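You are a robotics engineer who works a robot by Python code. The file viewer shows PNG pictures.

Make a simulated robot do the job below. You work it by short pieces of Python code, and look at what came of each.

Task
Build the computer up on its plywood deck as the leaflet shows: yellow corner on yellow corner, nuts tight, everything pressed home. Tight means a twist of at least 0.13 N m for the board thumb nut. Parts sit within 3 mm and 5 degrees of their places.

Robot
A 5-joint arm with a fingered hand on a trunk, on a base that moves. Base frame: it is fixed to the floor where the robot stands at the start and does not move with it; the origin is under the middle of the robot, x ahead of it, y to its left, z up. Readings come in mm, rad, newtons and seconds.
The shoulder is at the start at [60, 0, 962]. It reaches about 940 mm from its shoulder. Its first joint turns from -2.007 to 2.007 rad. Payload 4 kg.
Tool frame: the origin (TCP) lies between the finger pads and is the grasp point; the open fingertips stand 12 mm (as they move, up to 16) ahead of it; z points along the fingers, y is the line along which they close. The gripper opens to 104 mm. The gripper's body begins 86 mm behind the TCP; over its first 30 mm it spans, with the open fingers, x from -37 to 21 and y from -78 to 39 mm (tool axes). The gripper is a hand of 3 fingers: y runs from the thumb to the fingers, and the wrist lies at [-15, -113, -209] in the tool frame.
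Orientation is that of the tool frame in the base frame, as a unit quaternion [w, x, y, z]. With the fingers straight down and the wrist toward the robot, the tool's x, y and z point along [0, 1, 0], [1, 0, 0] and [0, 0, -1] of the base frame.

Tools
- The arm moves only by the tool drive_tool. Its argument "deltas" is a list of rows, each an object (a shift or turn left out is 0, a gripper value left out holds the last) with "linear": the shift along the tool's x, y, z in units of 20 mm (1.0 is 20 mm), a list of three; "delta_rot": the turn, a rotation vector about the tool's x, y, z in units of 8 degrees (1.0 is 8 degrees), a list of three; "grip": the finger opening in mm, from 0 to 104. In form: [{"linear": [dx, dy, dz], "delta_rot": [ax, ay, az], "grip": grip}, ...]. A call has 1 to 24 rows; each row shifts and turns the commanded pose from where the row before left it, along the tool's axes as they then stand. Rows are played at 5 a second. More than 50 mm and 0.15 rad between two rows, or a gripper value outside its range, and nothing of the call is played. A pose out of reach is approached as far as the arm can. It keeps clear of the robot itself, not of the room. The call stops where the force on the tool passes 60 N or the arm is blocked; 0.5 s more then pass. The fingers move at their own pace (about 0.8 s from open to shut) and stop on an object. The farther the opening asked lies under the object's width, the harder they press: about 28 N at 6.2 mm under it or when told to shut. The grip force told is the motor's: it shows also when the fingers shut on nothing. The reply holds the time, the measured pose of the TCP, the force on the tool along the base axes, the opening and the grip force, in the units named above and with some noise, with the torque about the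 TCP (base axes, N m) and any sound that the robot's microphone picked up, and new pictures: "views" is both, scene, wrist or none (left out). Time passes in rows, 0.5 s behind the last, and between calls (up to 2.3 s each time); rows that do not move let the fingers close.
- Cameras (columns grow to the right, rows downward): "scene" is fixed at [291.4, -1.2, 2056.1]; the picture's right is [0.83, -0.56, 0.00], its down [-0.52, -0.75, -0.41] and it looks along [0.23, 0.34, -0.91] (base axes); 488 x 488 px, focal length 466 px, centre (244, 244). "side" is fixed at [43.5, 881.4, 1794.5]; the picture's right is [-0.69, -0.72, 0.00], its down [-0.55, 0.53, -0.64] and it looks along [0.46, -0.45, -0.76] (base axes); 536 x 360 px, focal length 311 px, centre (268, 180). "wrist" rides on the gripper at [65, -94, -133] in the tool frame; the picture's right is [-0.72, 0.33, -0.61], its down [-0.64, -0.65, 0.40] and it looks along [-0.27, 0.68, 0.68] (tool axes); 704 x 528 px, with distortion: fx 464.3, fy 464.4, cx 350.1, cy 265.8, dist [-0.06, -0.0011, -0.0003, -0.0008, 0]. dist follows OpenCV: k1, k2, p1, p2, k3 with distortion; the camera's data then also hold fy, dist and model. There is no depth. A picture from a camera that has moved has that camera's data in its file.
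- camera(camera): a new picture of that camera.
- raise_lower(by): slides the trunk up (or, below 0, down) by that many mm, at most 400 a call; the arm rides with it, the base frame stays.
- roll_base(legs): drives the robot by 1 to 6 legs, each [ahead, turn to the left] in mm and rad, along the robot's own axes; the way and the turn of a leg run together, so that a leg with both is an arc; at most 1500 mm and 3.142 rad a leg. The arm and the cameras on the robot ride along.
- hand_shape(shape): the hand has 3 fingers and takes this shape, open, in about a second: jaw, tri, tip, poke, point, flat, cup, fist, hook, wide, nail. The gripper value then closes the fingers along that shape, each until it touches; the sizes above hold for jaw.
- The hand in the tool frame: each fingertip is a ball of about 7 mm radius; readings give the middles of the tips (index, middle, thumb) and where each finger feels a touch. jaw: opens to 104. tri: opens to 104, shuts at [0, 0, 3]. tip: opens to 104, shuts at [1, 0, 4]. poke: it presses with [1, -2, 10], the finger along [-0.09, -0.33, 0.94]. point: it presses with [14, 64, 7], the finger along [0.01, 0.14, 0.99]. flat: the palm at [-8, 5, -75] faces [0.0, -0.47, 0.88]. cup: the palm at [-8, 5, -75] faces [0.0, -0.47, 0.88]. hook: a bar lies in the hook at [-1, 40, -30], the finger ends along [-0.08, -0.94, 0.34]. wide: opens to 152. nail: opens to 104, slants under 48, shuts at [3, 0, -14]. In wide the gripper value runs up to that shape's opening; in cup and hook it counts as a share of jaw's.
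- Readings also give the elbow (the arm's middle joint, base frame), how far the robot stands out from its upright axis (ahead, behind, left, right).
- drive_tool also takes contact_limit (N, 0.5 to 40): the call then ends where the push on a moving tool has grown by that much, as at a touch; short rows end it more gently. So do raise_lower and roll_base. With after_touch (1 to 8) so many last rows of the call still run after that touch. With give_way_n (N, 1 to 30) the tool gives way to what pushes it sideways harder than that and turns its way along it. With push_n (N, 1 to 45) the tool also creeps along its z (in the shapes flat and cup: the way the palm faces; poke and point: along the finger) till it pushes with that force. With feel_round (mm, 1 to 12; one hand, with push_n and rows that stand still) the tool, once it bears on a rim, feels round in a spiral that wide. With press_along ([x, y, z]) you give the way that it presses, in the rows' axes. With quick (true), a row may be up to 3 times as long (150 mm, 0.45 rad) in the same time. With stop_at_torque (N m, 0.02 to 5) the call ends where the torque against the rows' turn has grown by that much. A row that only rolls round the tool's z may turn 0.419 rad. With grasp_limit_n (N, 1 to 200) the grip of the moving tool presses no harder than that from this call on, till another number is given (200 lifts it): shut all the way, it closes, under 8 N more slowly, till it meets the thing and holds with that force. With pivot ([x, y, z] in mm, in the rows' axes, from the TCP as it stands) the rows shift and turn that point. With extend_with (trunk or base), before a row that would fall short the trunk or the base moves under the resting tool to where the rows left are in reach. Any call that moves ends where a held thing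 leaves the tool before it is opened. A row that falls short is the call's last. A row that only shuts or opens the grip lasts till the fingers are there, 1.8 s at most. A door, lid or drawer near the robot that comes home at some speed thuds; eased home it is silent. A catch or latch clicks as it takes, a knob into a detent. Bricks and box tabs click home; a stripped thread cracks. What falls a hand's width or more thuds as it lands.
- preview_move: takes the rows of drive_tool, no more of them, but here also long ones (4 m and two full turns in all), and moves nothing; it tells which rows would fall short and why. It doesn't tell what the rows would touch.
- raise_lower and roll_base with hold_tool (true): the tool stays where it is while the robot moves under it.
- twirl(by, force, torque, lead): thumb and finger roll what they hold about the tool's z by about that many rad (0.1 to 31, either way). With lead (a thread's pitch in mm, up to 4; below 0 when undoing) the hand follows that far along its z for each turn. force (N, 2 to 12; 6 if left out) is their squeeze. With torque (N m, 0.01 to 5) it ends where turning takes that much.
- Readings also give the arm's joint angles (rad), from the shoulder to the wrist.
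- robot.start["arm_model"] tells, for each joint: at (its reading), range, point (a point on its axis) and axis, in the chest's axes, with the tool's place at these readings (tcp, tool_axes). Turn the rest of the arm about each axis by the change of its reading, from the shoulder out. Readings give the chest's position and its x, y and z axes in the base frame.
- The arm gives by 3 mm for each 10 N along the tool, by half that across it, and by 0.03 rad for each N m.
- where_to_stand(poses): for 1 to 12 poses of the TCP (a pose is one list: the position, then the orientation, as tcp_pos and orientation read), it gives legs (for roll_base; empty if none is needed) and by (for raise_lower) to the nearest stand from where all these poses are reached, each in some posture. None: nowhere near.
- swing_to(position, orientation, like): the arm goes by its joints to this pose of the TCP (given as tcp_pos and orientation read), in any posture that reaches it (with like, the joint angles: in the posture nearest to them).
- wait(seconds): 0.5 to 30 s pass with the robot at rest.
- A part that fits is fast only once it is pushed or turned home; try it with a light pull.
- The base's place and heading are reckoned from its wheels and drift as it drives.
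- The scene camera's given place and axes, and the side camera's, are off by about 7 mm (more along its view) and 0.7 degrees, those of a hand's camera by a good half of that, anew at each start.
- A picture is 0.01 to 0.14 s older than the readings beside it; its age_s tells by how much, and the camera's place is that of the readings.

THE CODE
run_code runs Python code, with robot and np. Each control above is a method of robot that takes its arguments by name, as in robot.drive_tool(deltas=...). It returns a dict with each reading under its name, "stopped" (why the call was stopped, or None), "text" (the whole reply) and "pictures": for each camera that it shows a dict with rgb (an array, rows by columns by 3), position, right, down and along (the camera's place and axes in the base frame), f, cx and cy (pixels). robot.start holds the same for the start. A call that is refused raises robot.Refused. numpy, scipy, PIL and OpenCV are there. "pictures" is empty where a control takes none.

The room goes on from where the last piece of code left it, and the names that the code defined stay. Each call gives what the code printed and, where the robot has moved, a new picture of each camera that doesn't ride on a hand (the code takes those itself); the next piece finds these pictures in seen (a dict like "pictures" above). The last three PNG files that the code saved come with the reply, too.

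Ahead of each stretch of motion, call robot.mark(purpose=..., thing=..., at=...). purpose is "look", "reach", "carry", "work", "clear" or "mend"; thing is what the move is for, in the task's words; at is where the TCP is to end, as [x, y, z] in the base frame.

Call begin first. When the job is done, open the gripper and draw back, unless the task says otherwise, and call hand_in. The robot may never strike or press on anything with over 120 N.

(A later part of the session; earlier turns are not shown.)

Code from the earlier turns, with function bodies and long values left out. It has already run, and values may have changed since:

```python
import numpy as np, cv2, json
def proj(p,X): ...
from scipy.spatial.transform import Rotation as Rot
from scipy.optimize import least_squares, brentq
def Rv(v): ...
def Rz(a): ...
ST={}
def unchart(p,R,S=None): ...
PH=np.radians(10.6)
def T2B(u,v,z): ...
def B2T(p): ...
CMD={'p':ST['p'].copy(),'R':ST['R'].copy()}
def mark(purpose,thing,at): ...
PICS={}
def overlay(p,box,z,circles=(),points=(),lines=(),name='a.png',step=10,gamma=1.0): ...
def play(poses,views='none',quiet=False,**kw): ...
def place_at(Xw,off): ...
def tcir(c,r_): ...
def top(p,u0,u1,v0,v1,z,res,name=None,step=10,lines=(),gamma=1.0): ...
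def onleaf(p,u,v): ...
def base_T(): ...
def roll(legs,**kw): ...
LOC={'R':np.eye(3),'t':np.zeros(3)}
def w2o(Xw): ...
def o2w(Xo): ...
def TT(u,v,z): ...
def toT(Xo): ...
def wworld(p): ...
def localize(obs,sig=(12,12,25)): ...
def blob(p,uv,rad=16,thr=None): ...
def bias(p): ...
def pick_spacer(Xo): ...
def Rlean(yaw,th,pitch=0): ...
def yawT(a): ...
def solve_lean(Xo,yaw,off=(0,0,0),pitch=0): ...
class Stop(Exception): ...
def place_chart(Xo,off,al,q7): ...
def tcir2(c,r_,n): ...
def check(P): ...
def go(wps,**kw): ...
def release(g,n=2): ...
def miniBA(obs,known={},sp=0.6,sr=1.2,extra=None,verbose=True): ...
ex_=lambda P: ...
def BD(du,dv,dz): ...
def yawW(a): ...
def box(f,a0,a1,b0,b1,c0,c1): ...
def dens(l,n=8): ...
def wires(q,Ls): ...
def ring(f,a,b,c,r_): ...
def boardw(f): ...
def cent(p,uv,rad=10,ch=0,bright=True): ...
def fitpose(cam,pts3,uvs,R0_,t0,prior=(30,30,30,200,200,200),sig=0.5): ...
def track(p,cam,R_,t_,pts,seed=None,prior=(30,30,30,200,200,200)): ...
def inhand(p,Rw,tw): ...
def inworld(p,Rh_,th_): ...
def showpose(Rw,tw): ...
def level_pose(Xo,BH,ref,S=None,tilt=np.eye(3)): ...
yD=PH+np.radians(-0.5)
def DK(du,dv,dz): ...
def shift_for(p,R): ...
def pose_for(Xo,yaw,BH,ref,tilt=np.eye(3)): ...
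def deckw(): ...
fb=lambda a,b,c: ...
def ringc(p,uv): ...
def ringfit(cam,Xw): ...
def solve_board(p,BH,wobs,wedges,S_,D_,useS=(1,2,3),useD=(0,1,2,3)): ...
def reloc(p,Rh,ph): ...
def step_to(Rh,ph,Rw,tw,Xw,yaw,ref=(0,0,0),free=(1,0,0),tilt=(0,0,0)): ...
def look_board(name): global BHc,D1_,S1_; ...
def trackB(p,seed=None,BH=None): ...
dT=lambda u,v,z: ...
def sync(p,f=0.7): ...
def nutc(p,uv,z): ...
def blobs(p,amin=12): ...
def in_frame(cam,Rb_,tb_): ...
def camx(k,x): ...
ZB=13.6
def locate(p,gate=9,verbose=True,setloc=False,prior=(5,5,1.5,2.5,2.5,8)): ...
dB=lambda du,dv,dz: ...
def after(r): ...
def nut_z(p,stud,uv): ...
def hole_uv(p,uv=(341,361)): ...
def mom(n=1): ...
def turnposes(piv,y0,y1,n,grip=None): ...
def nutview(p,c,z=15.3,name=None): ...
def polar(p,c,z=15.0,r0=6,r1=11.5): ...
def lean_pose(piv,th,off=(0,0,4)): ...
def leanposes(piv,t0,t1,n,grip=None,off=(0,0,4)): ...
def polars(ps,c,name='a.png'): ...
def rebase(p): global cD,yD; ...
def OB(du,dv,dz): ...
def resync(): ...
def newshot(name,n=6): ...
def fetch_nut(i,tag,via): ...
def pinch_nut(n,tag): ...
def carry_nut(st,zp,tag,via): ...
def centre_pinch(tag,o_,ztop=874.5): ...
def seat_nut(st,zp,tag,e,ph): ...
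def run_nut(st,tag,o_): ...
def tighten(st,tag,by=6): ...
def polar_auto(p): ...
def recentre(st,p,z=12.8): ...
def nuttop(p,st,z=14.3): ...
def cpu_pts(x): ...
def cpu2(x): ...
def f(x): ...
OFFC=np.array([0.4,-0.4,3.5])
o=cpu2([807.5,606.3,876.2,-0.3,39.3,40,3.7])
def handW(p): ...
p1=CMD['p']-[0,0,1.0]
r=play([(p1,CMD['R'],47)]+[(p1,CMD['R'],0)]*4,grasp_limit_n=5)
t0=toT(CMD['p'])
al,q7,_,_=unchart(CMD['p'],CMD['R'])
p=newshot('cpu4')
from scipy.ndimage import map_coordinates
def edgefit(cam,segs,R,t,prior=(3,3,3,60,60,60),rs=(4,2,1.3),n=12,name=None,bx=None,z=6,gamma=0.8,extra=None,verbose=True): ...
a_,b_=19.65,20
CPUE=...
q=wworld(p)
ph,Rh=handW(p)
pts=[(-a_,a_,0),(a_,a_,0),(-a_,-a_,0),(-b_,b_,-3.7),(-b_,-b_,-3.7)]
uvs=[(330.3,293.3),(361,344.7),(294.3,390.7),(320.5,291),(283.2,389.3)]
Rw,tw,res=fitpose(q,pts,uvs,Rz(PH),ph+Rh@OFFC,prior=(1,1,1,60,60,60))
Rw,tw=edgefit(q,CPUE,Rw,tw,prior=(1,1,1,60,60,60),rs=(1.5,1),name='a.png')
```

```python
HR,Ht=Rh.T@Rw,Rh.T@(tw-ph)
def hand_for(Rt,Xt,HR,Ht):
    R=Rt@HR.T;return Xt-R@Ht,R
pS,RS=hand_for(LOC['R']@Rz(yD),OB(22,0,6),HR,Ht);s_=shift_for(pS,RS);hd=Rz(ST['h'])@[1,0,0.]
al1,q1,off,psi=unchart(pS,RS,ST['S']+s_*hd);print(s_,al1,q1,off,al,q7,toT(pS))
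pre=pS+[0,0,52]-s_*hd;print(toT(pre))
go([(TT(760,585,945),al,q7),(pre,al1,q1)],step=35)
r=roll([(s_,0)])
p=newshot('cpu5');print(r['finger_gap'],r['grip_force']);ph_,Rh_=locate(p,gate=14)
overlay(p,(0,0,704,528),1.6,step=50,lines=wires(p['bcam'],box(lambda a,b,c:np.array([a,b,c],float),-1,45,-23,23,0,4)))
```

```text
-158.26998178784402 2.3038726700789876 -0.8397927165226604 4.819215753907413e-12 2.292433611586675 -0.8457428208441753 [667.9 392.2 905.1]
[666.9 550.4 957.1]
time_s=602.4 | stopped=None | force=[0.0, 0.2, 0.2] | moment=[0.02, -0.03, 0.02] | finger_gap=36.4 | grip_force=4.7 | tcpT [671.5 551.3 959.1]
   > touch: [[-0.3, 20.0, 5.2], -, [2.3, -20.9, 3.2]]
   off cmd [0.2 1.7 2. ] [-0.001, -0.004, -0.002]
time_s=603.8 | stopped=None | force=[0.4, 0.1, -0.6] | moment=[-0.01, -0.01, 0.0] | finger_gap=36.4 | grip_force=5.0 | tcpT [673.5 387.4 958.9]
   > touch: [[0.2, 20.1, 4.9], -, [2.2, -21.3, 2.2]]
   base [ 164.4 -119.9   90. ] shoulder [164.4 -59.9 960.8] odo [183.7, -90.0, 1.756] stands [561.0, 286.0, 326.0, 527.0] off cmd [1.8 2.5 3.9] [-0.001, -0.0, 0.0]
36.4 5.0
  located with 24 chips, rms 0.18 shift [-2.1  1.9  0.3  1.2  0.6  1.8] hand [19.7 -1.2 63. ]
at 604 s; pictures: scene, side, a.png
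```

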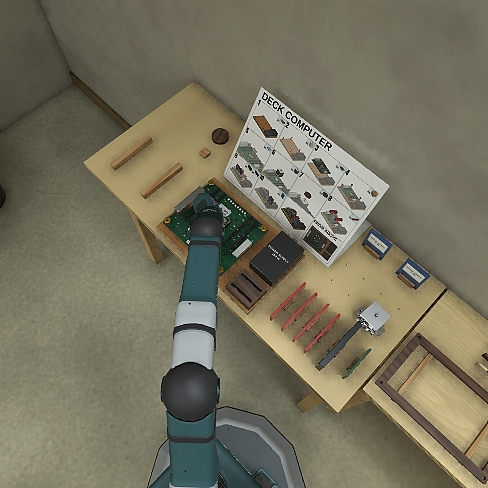

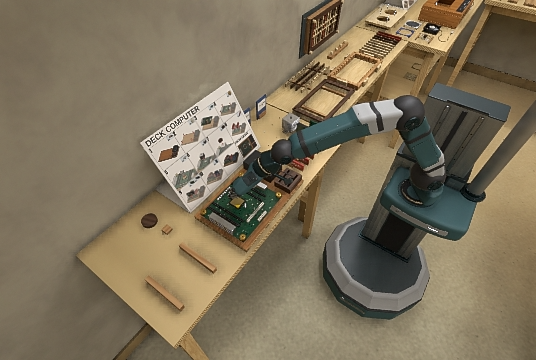

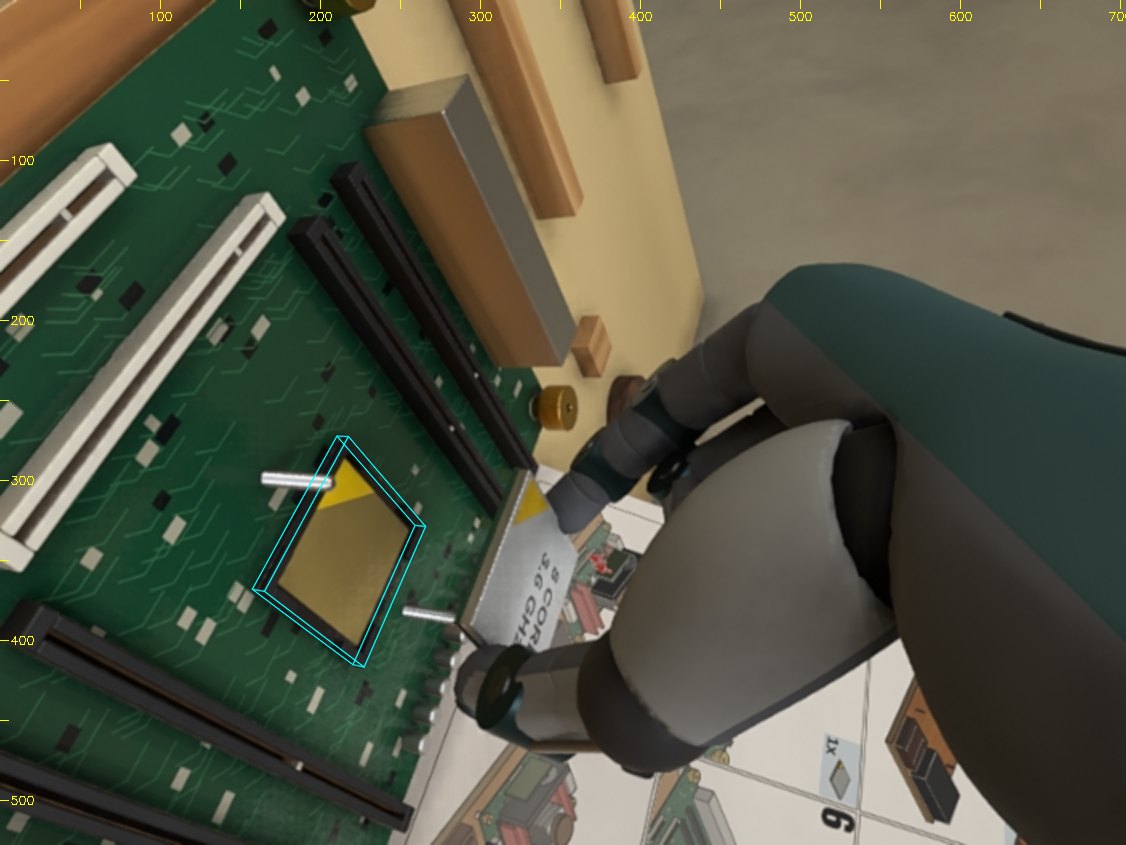

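```python
locate(p,setloc=True);c=p['bcam']
def showb(R,t): print('  centre',np.round(t,2),'rot about du,dv,z deg',np.round(np.degrees(Rot.from_matrix(R).as_rotvec()),2).tolist())
Rb,tb=edgefit(c,CPUE,p['bR']@HR,p['bp']+p['bR']@Ht,prior=(0.5,0.5,0.5,40,40,40),rs=(2.5,1.2),name='a.png');showb(Rb,tb);print(p['bR'].T@(tb-p['bp']),Ht)
L=[]
for sx in(-1,1):
    for sy in(-1,1):
        L.append(np.array([[22+sx*a,sy*b,4] for a,b in[(23,23),(23,11.5),(20.5,11.5),(20.5,20.5),(11.5,20.5),(11.5,23),(23,23)]]))
overlay(p,(150,265,275,425),7,name='b.png',gamma=0.5,step=5)
overlay(p,(150,265,275,425),7,name='c.png',gamma=0.5,step=5,lines=[proj(c,l) for l in L])
```

```text
located with 24 chips, rms 0.18 shift [-2.1  1.9  0.3  1.2  0.6  1.8] hand [19.7 -1.2 63. ]
  edgefit 70 of 72 med [-0.1  0.2 -0.1  0.   0.  -0. ] shift [ -0.4  -0.2   0.1   1.8   0.3 -13.3] sd [0.4 0.2 0.2 3.1 2.2 2.9]
  centre [21.4 -2.3 59.1] rot about du,dv,z deg [0.14, 0.02, -0.7]
[ 0.6 -0.8  4.3] [ 0.4 -0.5  4.6]
at 604 s; pictures: a.png, b.png, c.png
```

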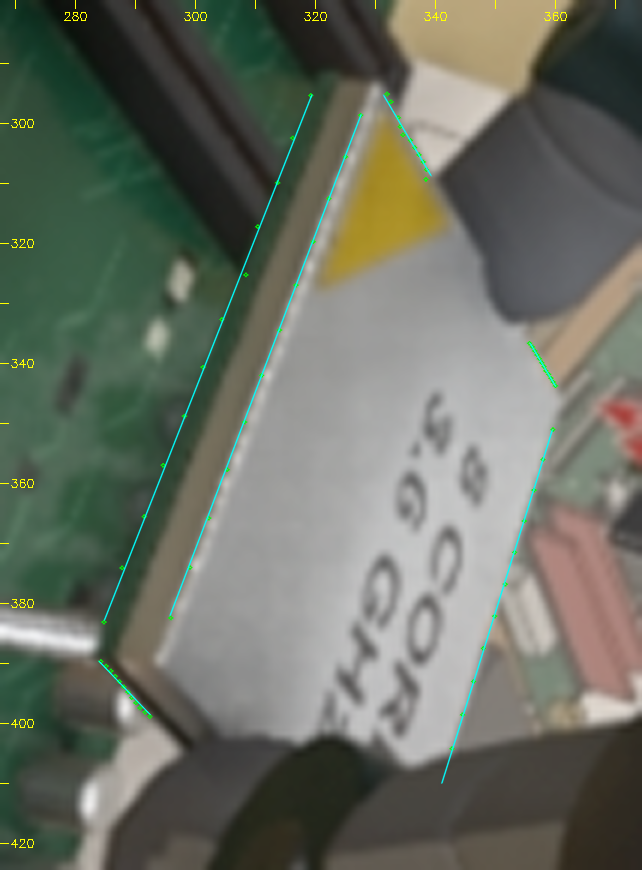

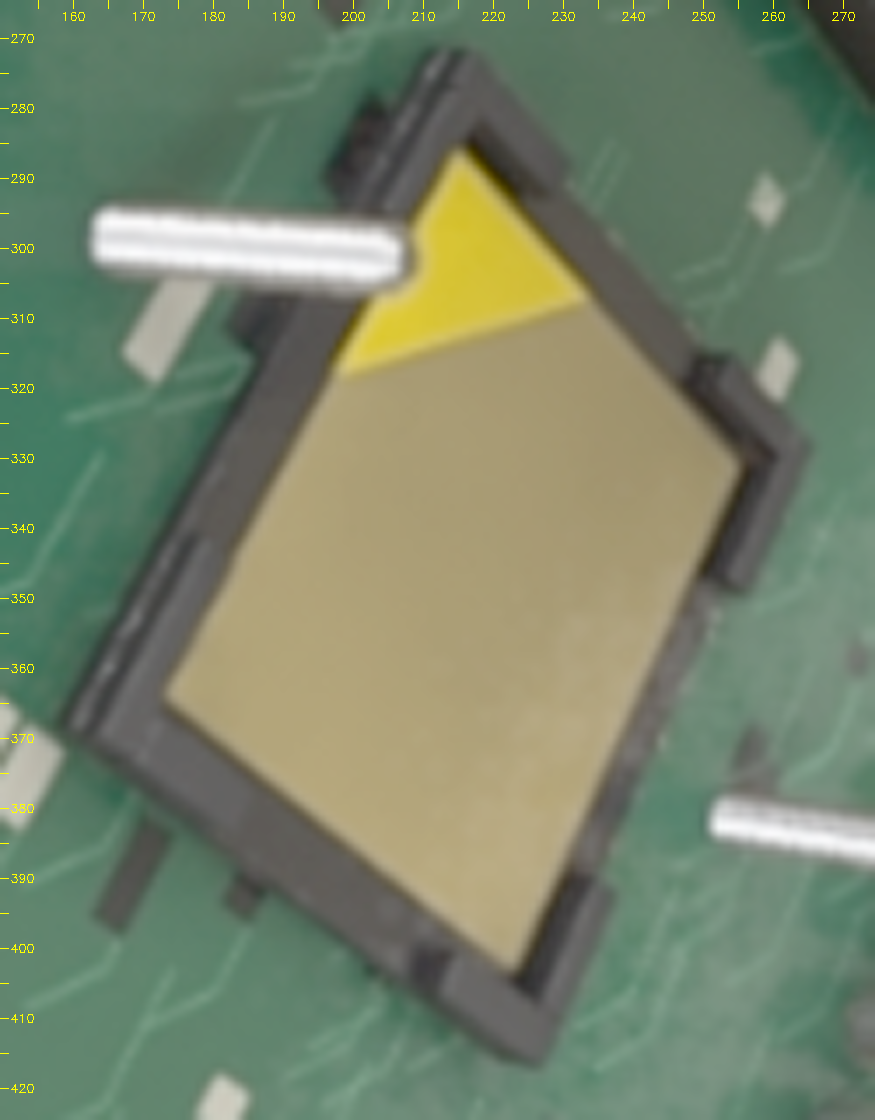

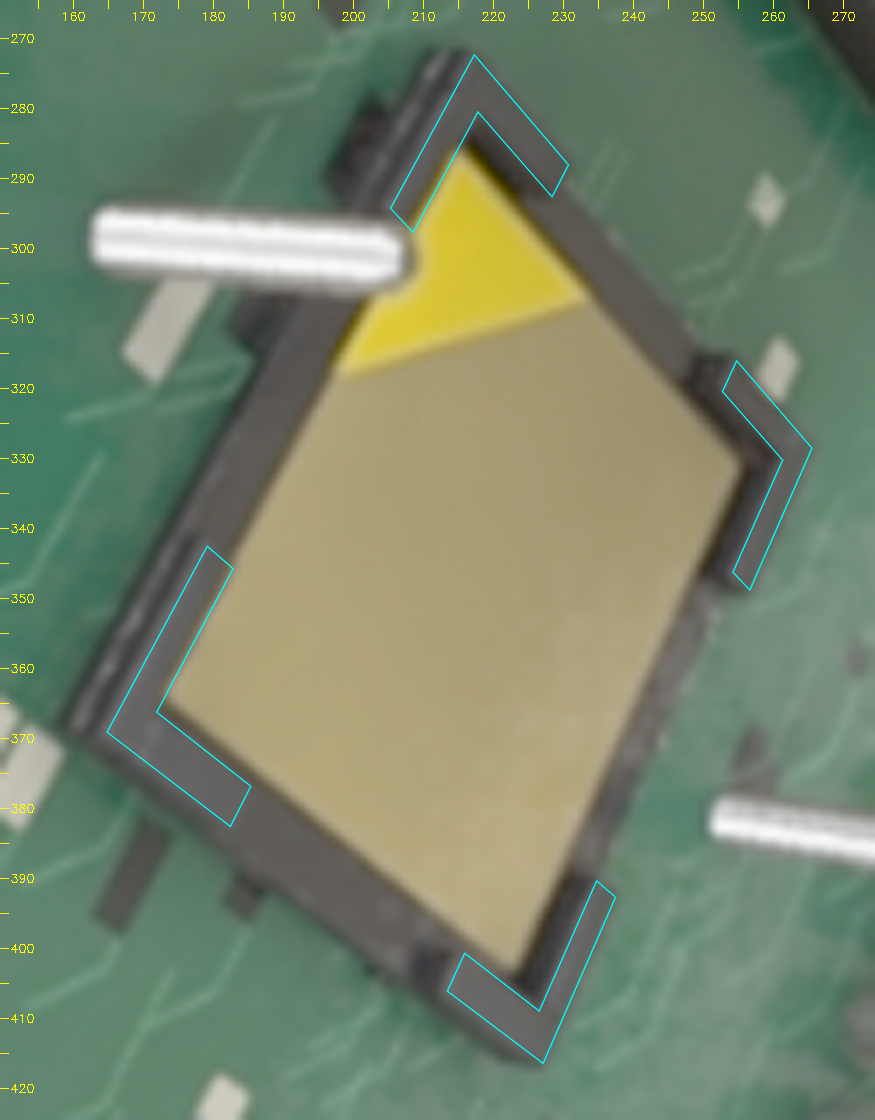

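```python
def steer(p,Rb,tb,Xb,yaw=0,ref=(0,0,0),free=(0,1,0),tilt=(0,0,0)):
    "as step_to, in the board's frame"
    W=Rz(yD);o=DK(0,0,ZB)
    return step_to(W@p['bR'],o+W@p['bp'],W@Rb,o+W@tb,o+W@np.array(Xb,float),yD+yaw,ref,free,tilt)
def held(p,segs,prior=(0.5,0.5,0.5,30,30,30),rs=(2,1.2),name='a.png',**kw):
    global HR,Ht
    Rb,tb=edgefit(p['bcam'],segs,p['bR']@HR,p['bp']+p['bR']@Ht,prior=prior,rs=rs,name=name,**kw);showb(Rb,tb);HR,Ht=p['bR'].T@Rb,p['bR'].T@(tb-p['bp']);print('  in hand',Ht);return Rb,tb
HR,Ht=p['bR'].T@Rb,p['bR'].T@(tb-p['bp'])
p1,al1,q1=steer(p,Rb,tb,(22,0,12),yaw=np.radians(0.15),free=(0.24,0.97,0))
go([(p1+[0,0,22],al1,q1),(p1,al1,q1)],step=16)
p=newshot('cpu6');locate(p,setloc=True);Rb,tb=held(p,CPUE)
overlay(p,(260,275,380,440),6,name='b.png',gamma=0.6,step=5,lines=[proj(p['bcam'],l) for l in L])
```

```text
tilt deg -0.78 off 0.0013 move [  0.5   2.3 -47.1]
time_s=605.2 | stopped=None | force=[0.1, 0.6, -0.4] | moment=[0.05, -0.02, 0.02] | finger_gap=36.3 | grip_force=5.2 | tcpT [673.8 388.9 910.2]
   > touch: [[0.1, 20.5, 4.9], -, [2.1, -20.9, 3.2]]
   off cmd [1.8 1.6 2.2] [0.0, -0.002, -0.001]
  located with 20 chips, rms 0.14 shift [ 1.7 -0.1  1.4  1.3  0.5  0.2] hand [20.7  0.1 15.5]
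  edgefit 70 of 72 med [-0.1  0.1 -0.   0.1  0.   0. ] shift [-1.9 -0.8  1.  -0.8  7.1 -5.8] sd [0.4 0.2 0.2 3.4 1.9 2.7]
  centre [20.6 -1.9 12.6] rot about du,dv,z deg [-0.07, -0.46, -0.26]
  in hand [ 1.5 -1.9  2.5]
at 605 s; pictures: scene, side, a.png, b.png
```

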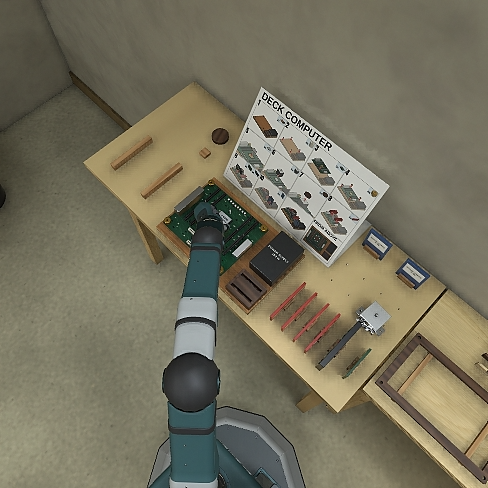

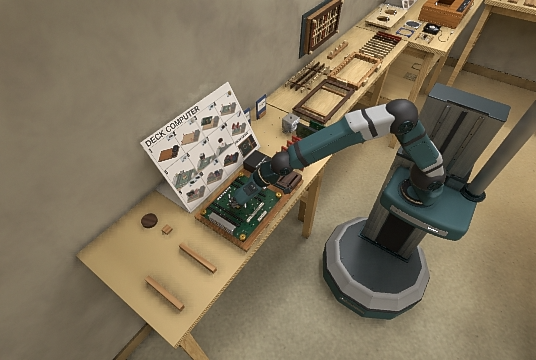

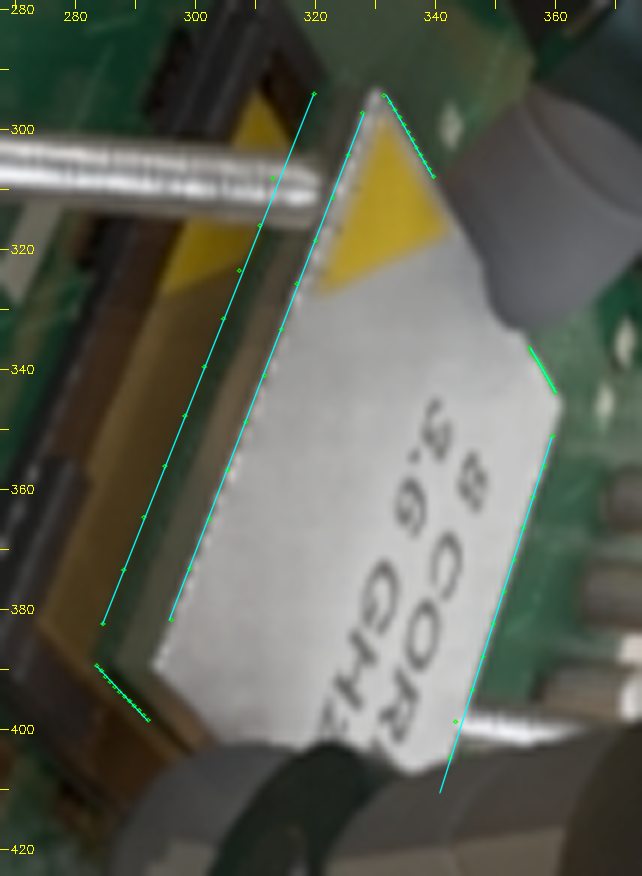

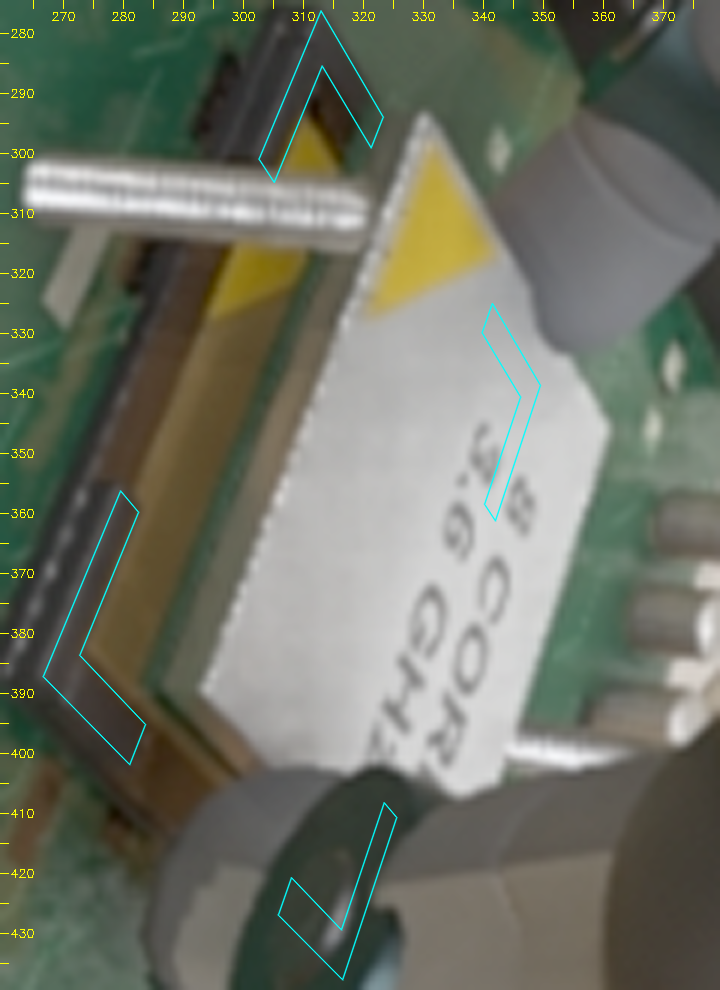

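```python
def pin_y(p,y0,sd=0.05): return lambda R,t:[((p['bR'].T@(t-p['bp']))[1]-y0)/sd]
Ht=np.array([0.4,-0.5,4.6])
Rb,tb=held(p,CPUE,extra=pin_y(p,-0.5),name=None)
for k in(0,2): print(p['bp']+p['bR']@np.array(ST['r']['fingertips'][k]))
```

```text
edgefit 68 of 72 med [-0.2  0.2 -0.  -0.   0.   0. ] shift [ -0.7   0.1   0.3 -10.1  -8.5 -12.5] sd [0.1 0.  0.1 2.3 1.9 2.6]
  centre [22.2 -0.7 11.8] rot about du,dv,z deg [-0.66, -0.95, -0.97]
  in hand [ 0.8 -0.5  4. ]
[27.7 23.7 11.9]
[ 18.1 -26.3  12.9]
at 605 s; pictures: none, as the robot has not moved
```

```python
p1,al1,q1=steer(p,Rb,tb,(22,0,9.4),yaw=np.radians(-0.2),free=(0.24,0.97,0))
go([(p1,al1,q1)],step=3)
p=newshot('cpu7',10);locate(p,setloc=True);Rb,tb=held(p,CPUE,extra=pin_y(p,-0.5),name=None)
c=p['bcam'];sq=lambda h,z,R=np.eye(3),t=np.array([22,0,0]):proj(c,np.array([[h,h,z],[-h,h,z],[-h,-h,z],[h,-h,z]])@R.T+t)
overlay(p,(260,275,380,420),7,name='b.png',gamma=0.5,step=5,lines=[proj(c,l) for l in L[:2]]+[sq(20,-3.7,Rb,tb)])
overlay(p,(260,275,380,420),7,name='a.png',gamma=0.5,step=5)
```

```text
tilt deg -2.26 off 0.0002 move [-0.3  0.7 -2.4]
time_s=606.1 | stopped=None | force=[-0.1, -0.3, -1.1] | moment=[0.03, 0.01, 0.0] | finger_gap=36.3 | grip_force=5.2 | tcpT [673.1 390.9 908.1]
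   > touch: [[-0.5, 19.8, 4.8], -, [2.4, -21.1, 4.3]]
   off cmd [1.1 2.8 2.6] [0.0, -0.001, 0.002]
  located with 18 chips, rms 0.14 shift [ 0.1 -1.2  1.2  1.   0.5 -1.1] hand [20.4  1.4 13.2]
  edgefit 68 of 72 med [-0.1  0.2  0.  -0.   0.  -0. ] shift [ -0.2   0.   -0.2   8.3   2.2 -10.7] sd [0.1 0.  0.1 2.4 2.1 2.8]
  centre [21.7  0.7  9.3] rot about du,dv,z deg [-0.15, -1.94, -0.79]
  in hand [ 1.1 -0.5  4. ]
at 606 s; pictures: scene, side, b.png, a.png
```

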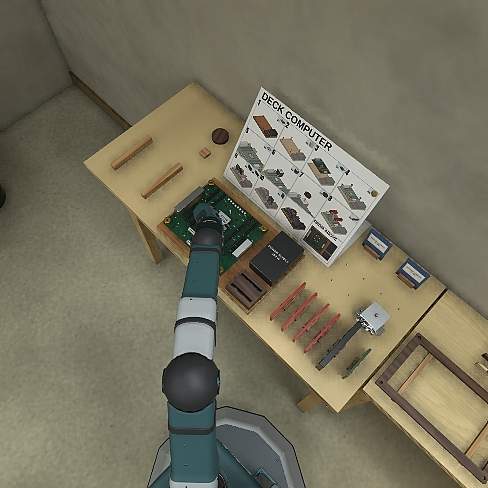

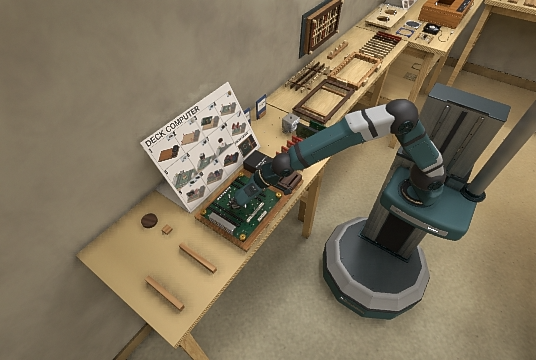

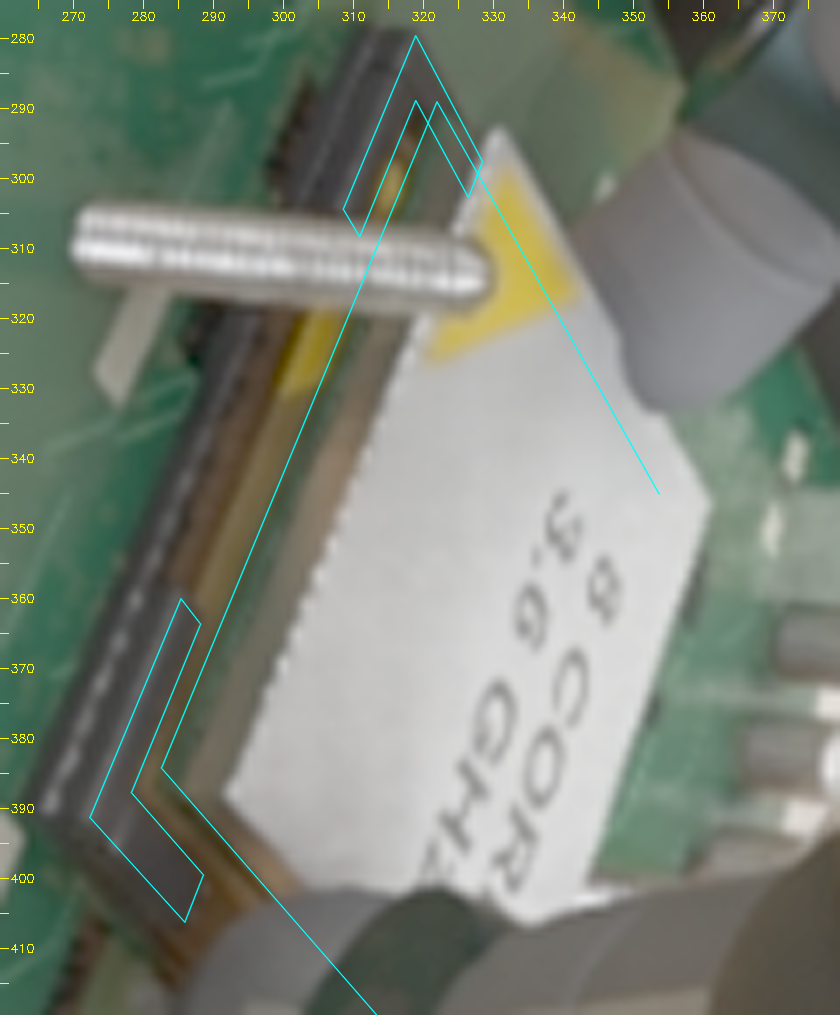

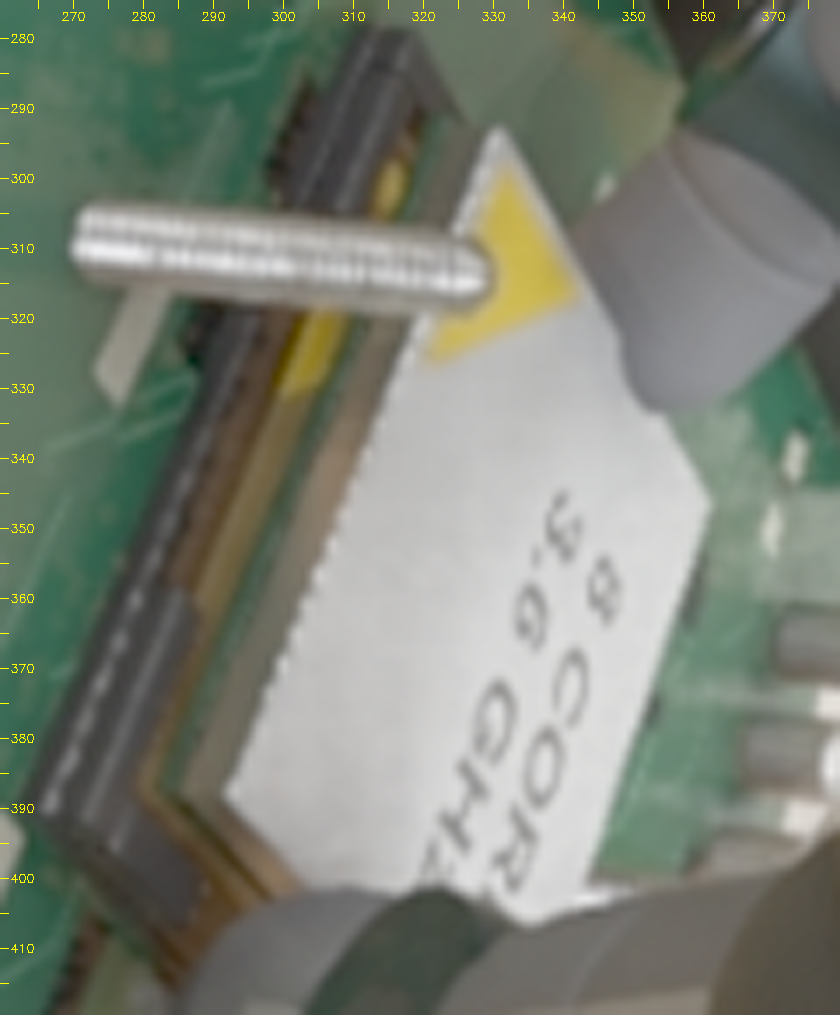

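```python
p1=CMD['p']+dB(0.25,-0.3,-1.0);P=[(p1.copy(),CMD['R'],None)]
for s in [0.9,0.8,0.7,0.6,0.5]: p1=p1-[0,0,s];P.append((p1.copy(),CMD['R'],None))
r=play(P,contact_limit=4)
p=newshot('cpu8',10);locate(p,setloc=True);Rb,tb=held(p,CPUE,extra=pin_y(p,-0.5),name=None);print(r['fingertips'])
c=p['bcam']
overlay(p,(260,275,380,420),7,name='a.png',gamma=0.5,step=5,lines=[sq(19.65,6)])
```

```text
time_s=607.9 | stopped=stopped in row 6: the force on the tool changed by as much as was asked; the commanded pose now lies on the row's line, as far along as the tool got | force=[-2.0, 2.4, 1.8] | moment=[0.0, 0.0, 0.0] | finger_gap=24.5 | grip_force=5.0 | tcpT [672.5 390.9 910.1]
   > touch: [[-4.0, 20.1, 10.1], -, [-2.4, -19.4, 10.5]]
   > stopped in row 6: the force on the tool changed by as much as was asked; the commanded pose now lies on the row's line, as far along as the tool got
   off cmd [0.2 3.  0. ] [0.0, -0.001, 0.002]
  located with 21 chips, rms 0.16 shift [-1.1  0.8  0.2  0.7  0.8  0.3] hand [19.8  2.1 14.1]
  edgefit 29 of 72 med [ 0.4 -0.   0.   0.8  0.8  0.5] shift [ 0.2 -0.   0.  -1.1 13.5  8.9] sd [ 0.4  0.1  0.2  8.4  3.4 13.2]
  centre [21.2  1.4 10.2] rot about du,dv,z deg [-0.23, -1.16, -0.2]
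  in hand [ 1.  -0.5  4. ]
[[-0.3, 19.2, 4.4], [-9.0, -2.7, -57.2], [-0.4, -17.9, 1.4]]
at 608 s; pictures: scene, side, a.png
```

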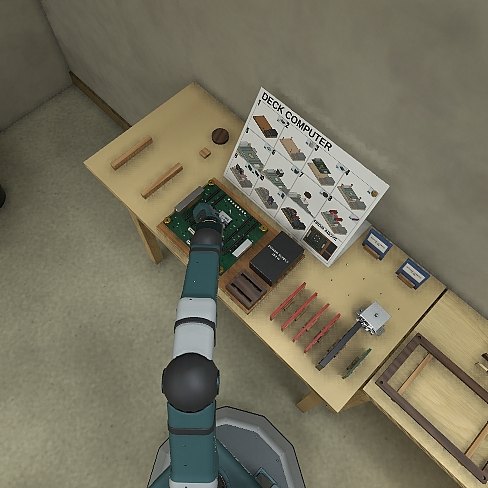

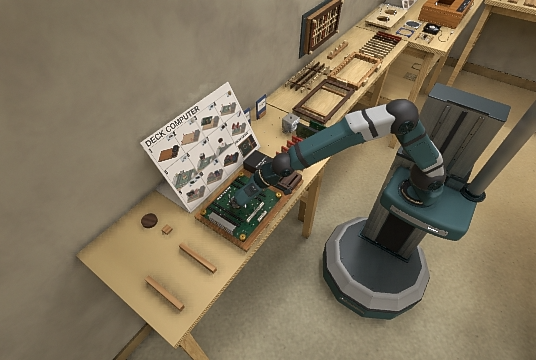

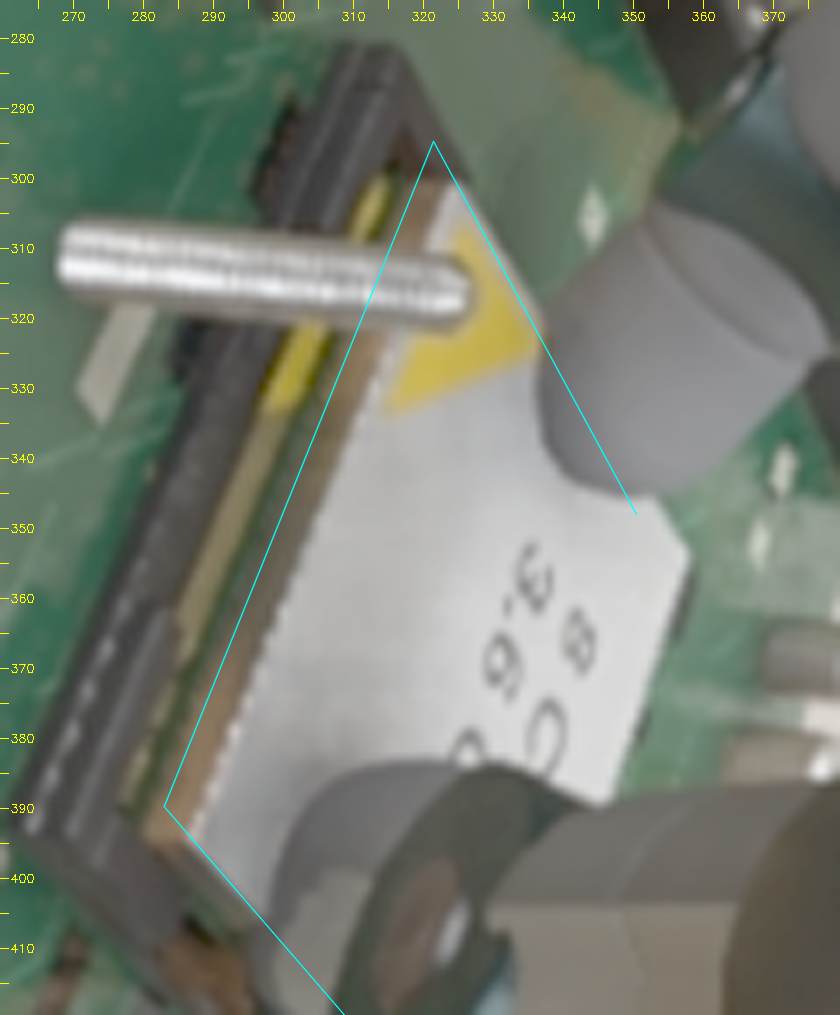

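```python
pts=[(-a_,a_,0),(a_,a_,0),(-a_,-a_,0),(-b_,-b_,-3.7)];uvs=[(323.7,300.2),(358.2,353.7),(286,394.7),(276.3,391.5)]
Rb,tb,res=fitpose(c,pts,uvs,np.eye(3),np.array([23,-1,7.]),prior=(3,3,0.7,50,50,50));showb(Rb,tb);print(np.round(res,1))
CPUE2=[((-a_,-18,0),(-a_,7,0)),((-b_,-16,-3.7),(-b_,7,-3.7)),((a_,2,0),(a_,18,0)),((-18,a_,0),(-7,a_,0)),((14,a_,0),(19,a_,0))]
Rb,tb=edgefit(c,CPUE2,Rb,tb,prior=(1,1,0.5,30,30,30),rs=(1.5,1),name='a.png');showb(Rb,tb)
print([np.round(Rb@np.array([sx*20,sy*20,-3.7])+tb,1) for sx in(-1,1) for sy in(1,-1)])
for k in(0,2): print(p['bp']+p['bR']@np.array(ST['r']['fingertips'][k]))
```

```text
centre [25.4 -0.1  7.2] rot about du,dv,z deg [-0.12, -4.47, -0.67]
[ 0.1  0.  -0.1 -0.1  0.  -1.  -0.1  1.3]
  edgefit 60 of 60 med [-0.1  0.1 -0.  -0.   0. ] shift [ -0.5  -0.1   0.3  -5.4   5.6 -10.1] sd [0.8 0.5 0.4 6.2 4.3 5.8]
  centre [25.  -0.2  7.5] rot about du,dv,z deg [-0.45, -4.15, -1.24]
[array([ 5.7, 20.2,  2.2]), array([  4.8, -19.8,   2.5]), array([45.6, 19.3,  5.1]), array([ 44.7, -20.7,   5.4])]
[25.7 20.6 10.6]
[ 18.  -15.7  13.2]
at 608 s; pictures: a.png
```

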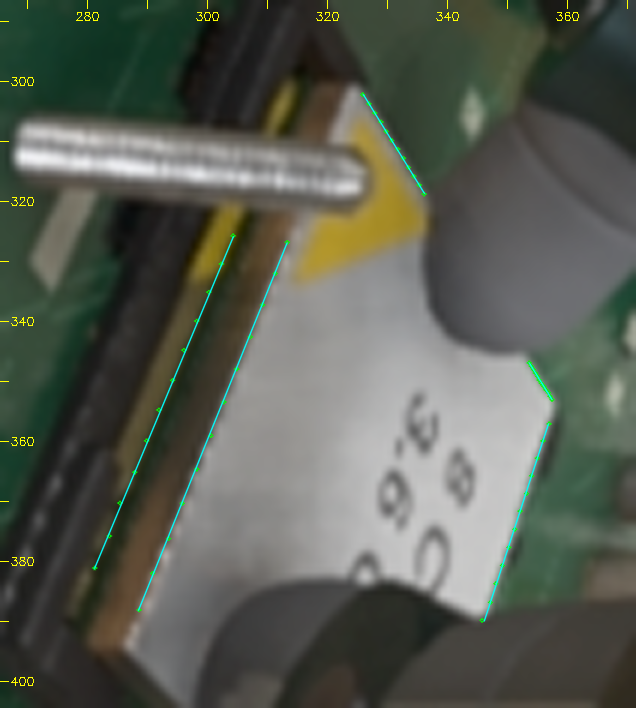

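```python
mark('mend','CPU',CMD['p']+dB(-5,0,-2.5))
p1=CMD['p'].copy();P=[]
for d in [(-0.8,0,-0.8),(-1.3,0,-0.5),(-1.4,0,-0.5),(-1.4,0,-0.5)]: p1=p1+dB(*d);P.append((p1.copy(),CMD['R'],None))
r=play(P,contact_limit=7)
p=newshot('cpu9',8);locate(p,setloc=True);print(r['fingertips'])
c=p['bcam']
overlay(p,(260,275,390,420),7,name='a.png',gamma=0.5,step=5,lines=[sq(19.65,6)])
```

```text
time_s=609.1 | stopped=None | force=[-0.5, 1.8, 5.2] | moment=[0.06, -0.02, 0.03] | finger_gap=25.5 | grip_force=5.5 | tcpT [668.6 389.9 908.9]
   > touch: [[-4.1, 20.2, 10.1], -, [-3.4, -20.1, 10.5]]
   off cmd [1.4 2.2 1.1] [0.008, -0.002, 0.002]
  located with 18 chips, rms 0.12 shift [ 1.   0.6  0.4 -1.   0.1  0.9] hand [15.9  1.4 13.5]
[[-0.3, 19.2, 4.4], [-9.0, -2.7, -57.2], [-0.9, -17.9, 2.3]]
at 609 s; pictures: scene, side, a.png
```

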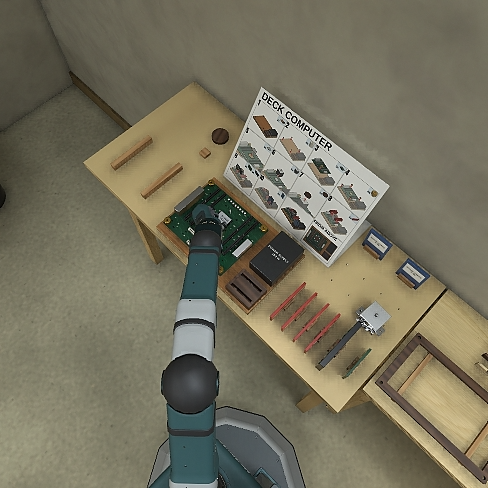

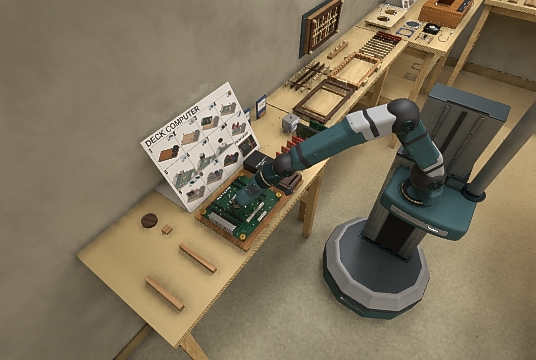

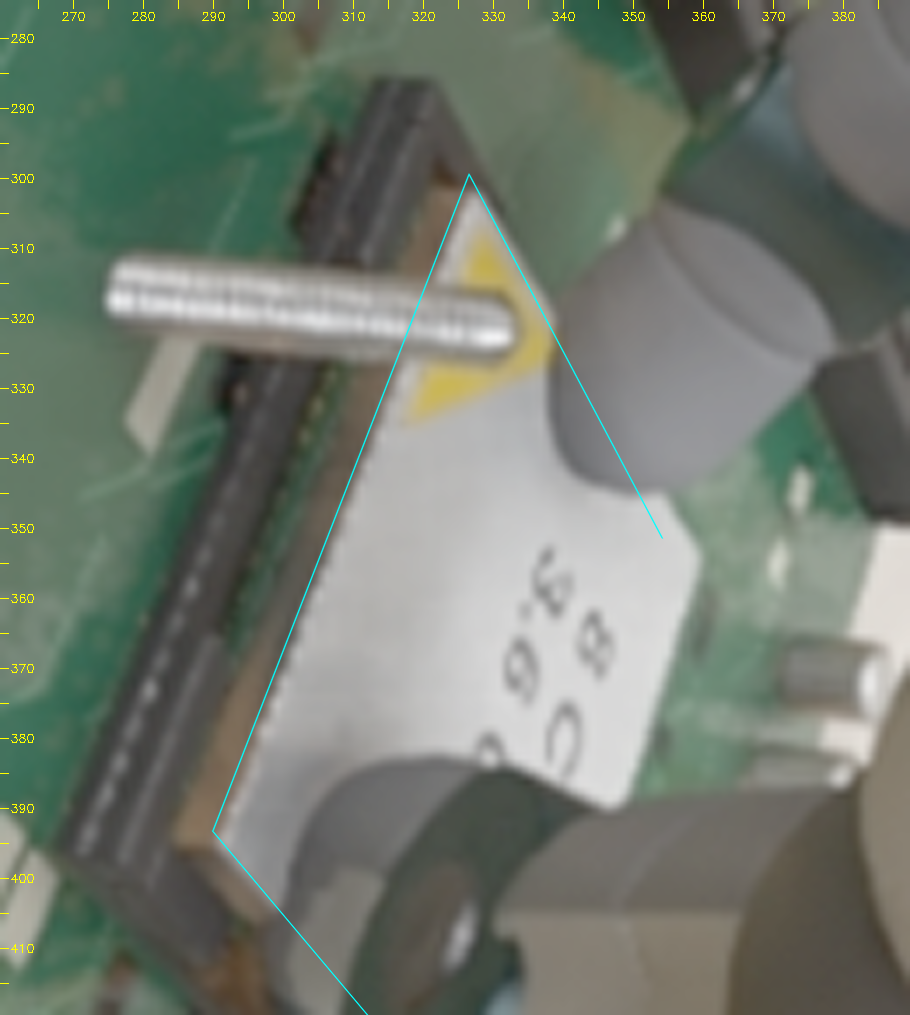

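```python
p1=CMD['p'].copy();P=[]
for d in [(-1.0,0,-0.4),(-1.0,0,-0.5),(-0.8,0,-0.6)]: p1=p1+dB(*d);P.append((p1.copy(),CMD['R'],None))
r=play(P,contact_limit=6)
p=newshot('cpu10',8);locate(p,setloc=True);print(r['fingertips'])
c=p['bcam']
overlay(p,(260,275,390,420),7,name='a.png',gamma=0.5,step=5,lines=[sq(19.65,6)])
```

```text
time_s=610.2 | stopped=None | force=[-1.2, 2.6, 3.4] | moment=[0.07, -0.06, 0.04] | finger_gap=21.8 | grip_force=4.8 | tcpT [665.5 390.4 908.4]
   > touch: [[-1.6, 20.0, 10.9], -, [-0.4, -20.6, 10.6]]
   off cmd [1.  2.7 2.1] [0.006, -0.002, 0.004]
  located with 19 chips, rms 0.13 shift [-0.  -0.9  0.4  0.8  0.2  0.3] hand [12.8  1.6 13.7]
[[0.5, 17.8, 4.2], [-8.1, -3.3, -56.0], [0.4, -17.1, 3.3]]
at 610 s; pictures: scene, side, a.png
```

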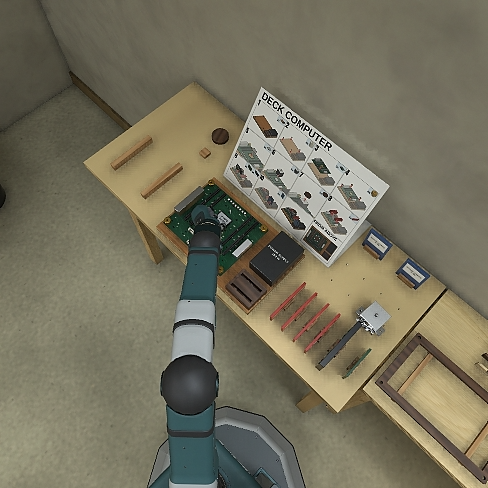

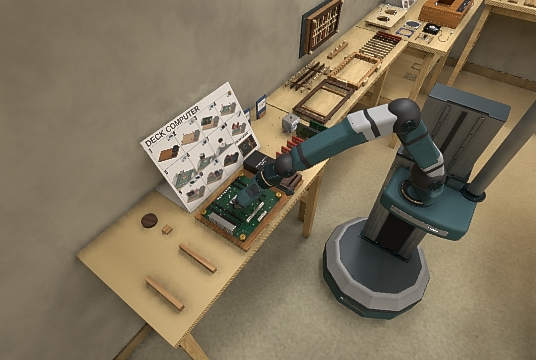

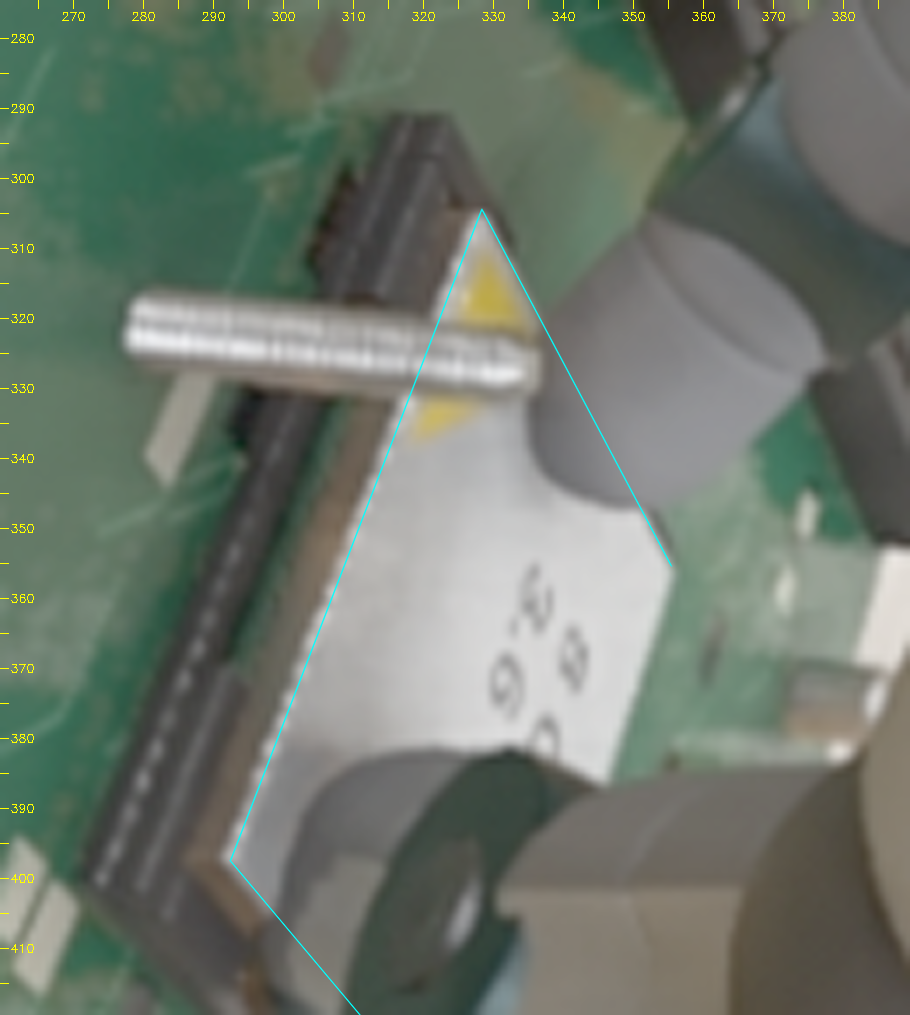

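```python
mark('work','CPU',CMD['p']+dB(0,0,-3))
p1=CMD['p'].copy();P=[]
for d in [(0.8,0,-1.5),(0.4,0,-1.5),(0,0,-1.3),(0,0,-1.0)]: p1=p1+dB(*d);P.append((p1.copy(),CMD['R'],None))
r=play(P,contact_limit=10)
p=newshot('cpu11',8);locate(p,setloc=True);print(r['fingertips'])
c=p['bcam']
overlay(p,(260,275,390,420),7,name='a.png',gamma=0.5,step=5,lines=[sq(19.65,6)])
ks=['sp4a','sp4b','n2a','n3a','n3b','nut2a','n2b','sp4c']
for k in ks:
    q=wworld(PICS[k]);print(k,np.round(proj(q,T2B(750,-84,931))),np.round(B2T(q['position'])))
```

```text
time_s=611.2 | stopped=None | force=[-0.2, 2.4, 9.0] | moment=[-0.13, 0.22, 0.04] | finger_gap=19.2 | grip_force=4.7 | tcpT [663.6 391.5 908.6]
   > touch: [[-1.5, 19.4, 11.3], -, [-0.7, -19.6, 11.2]]
   off cmd [-2.2  3.2  7.6] [0.012, -0.007, 0.004]
  located with 19 chips, rms 0.14 shift [ 0.4 -0.6  0.7  1.1  0.1  0.6] hand [11.9  1.8 13.6]
[[-0.3, 17.6, 3.4], [-8.6, -3.1, -57.0], [-1.4, -17.4, 2.6]]
sp4a [325.  42.] [ 460.  -33. 1084.]
sp4b [143. -70.] [ 526.   -9. 1065.]
n2a [379. 623.] [ 754.   31. 1061.]
n3a [214. 612.] [ 761.  -24. 1060.]
n3b [337. 672.] [ 765.  -24. 1009.]
nut2a [488. 646.] [ 743.   86. 1065.]
n2b [527. 663.] [ 758.   30. 1010.]
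sp4c [ 191. -195.] [ 528.  -10. 1008.]
at 611 s; pictures: scene, side, a.png
```

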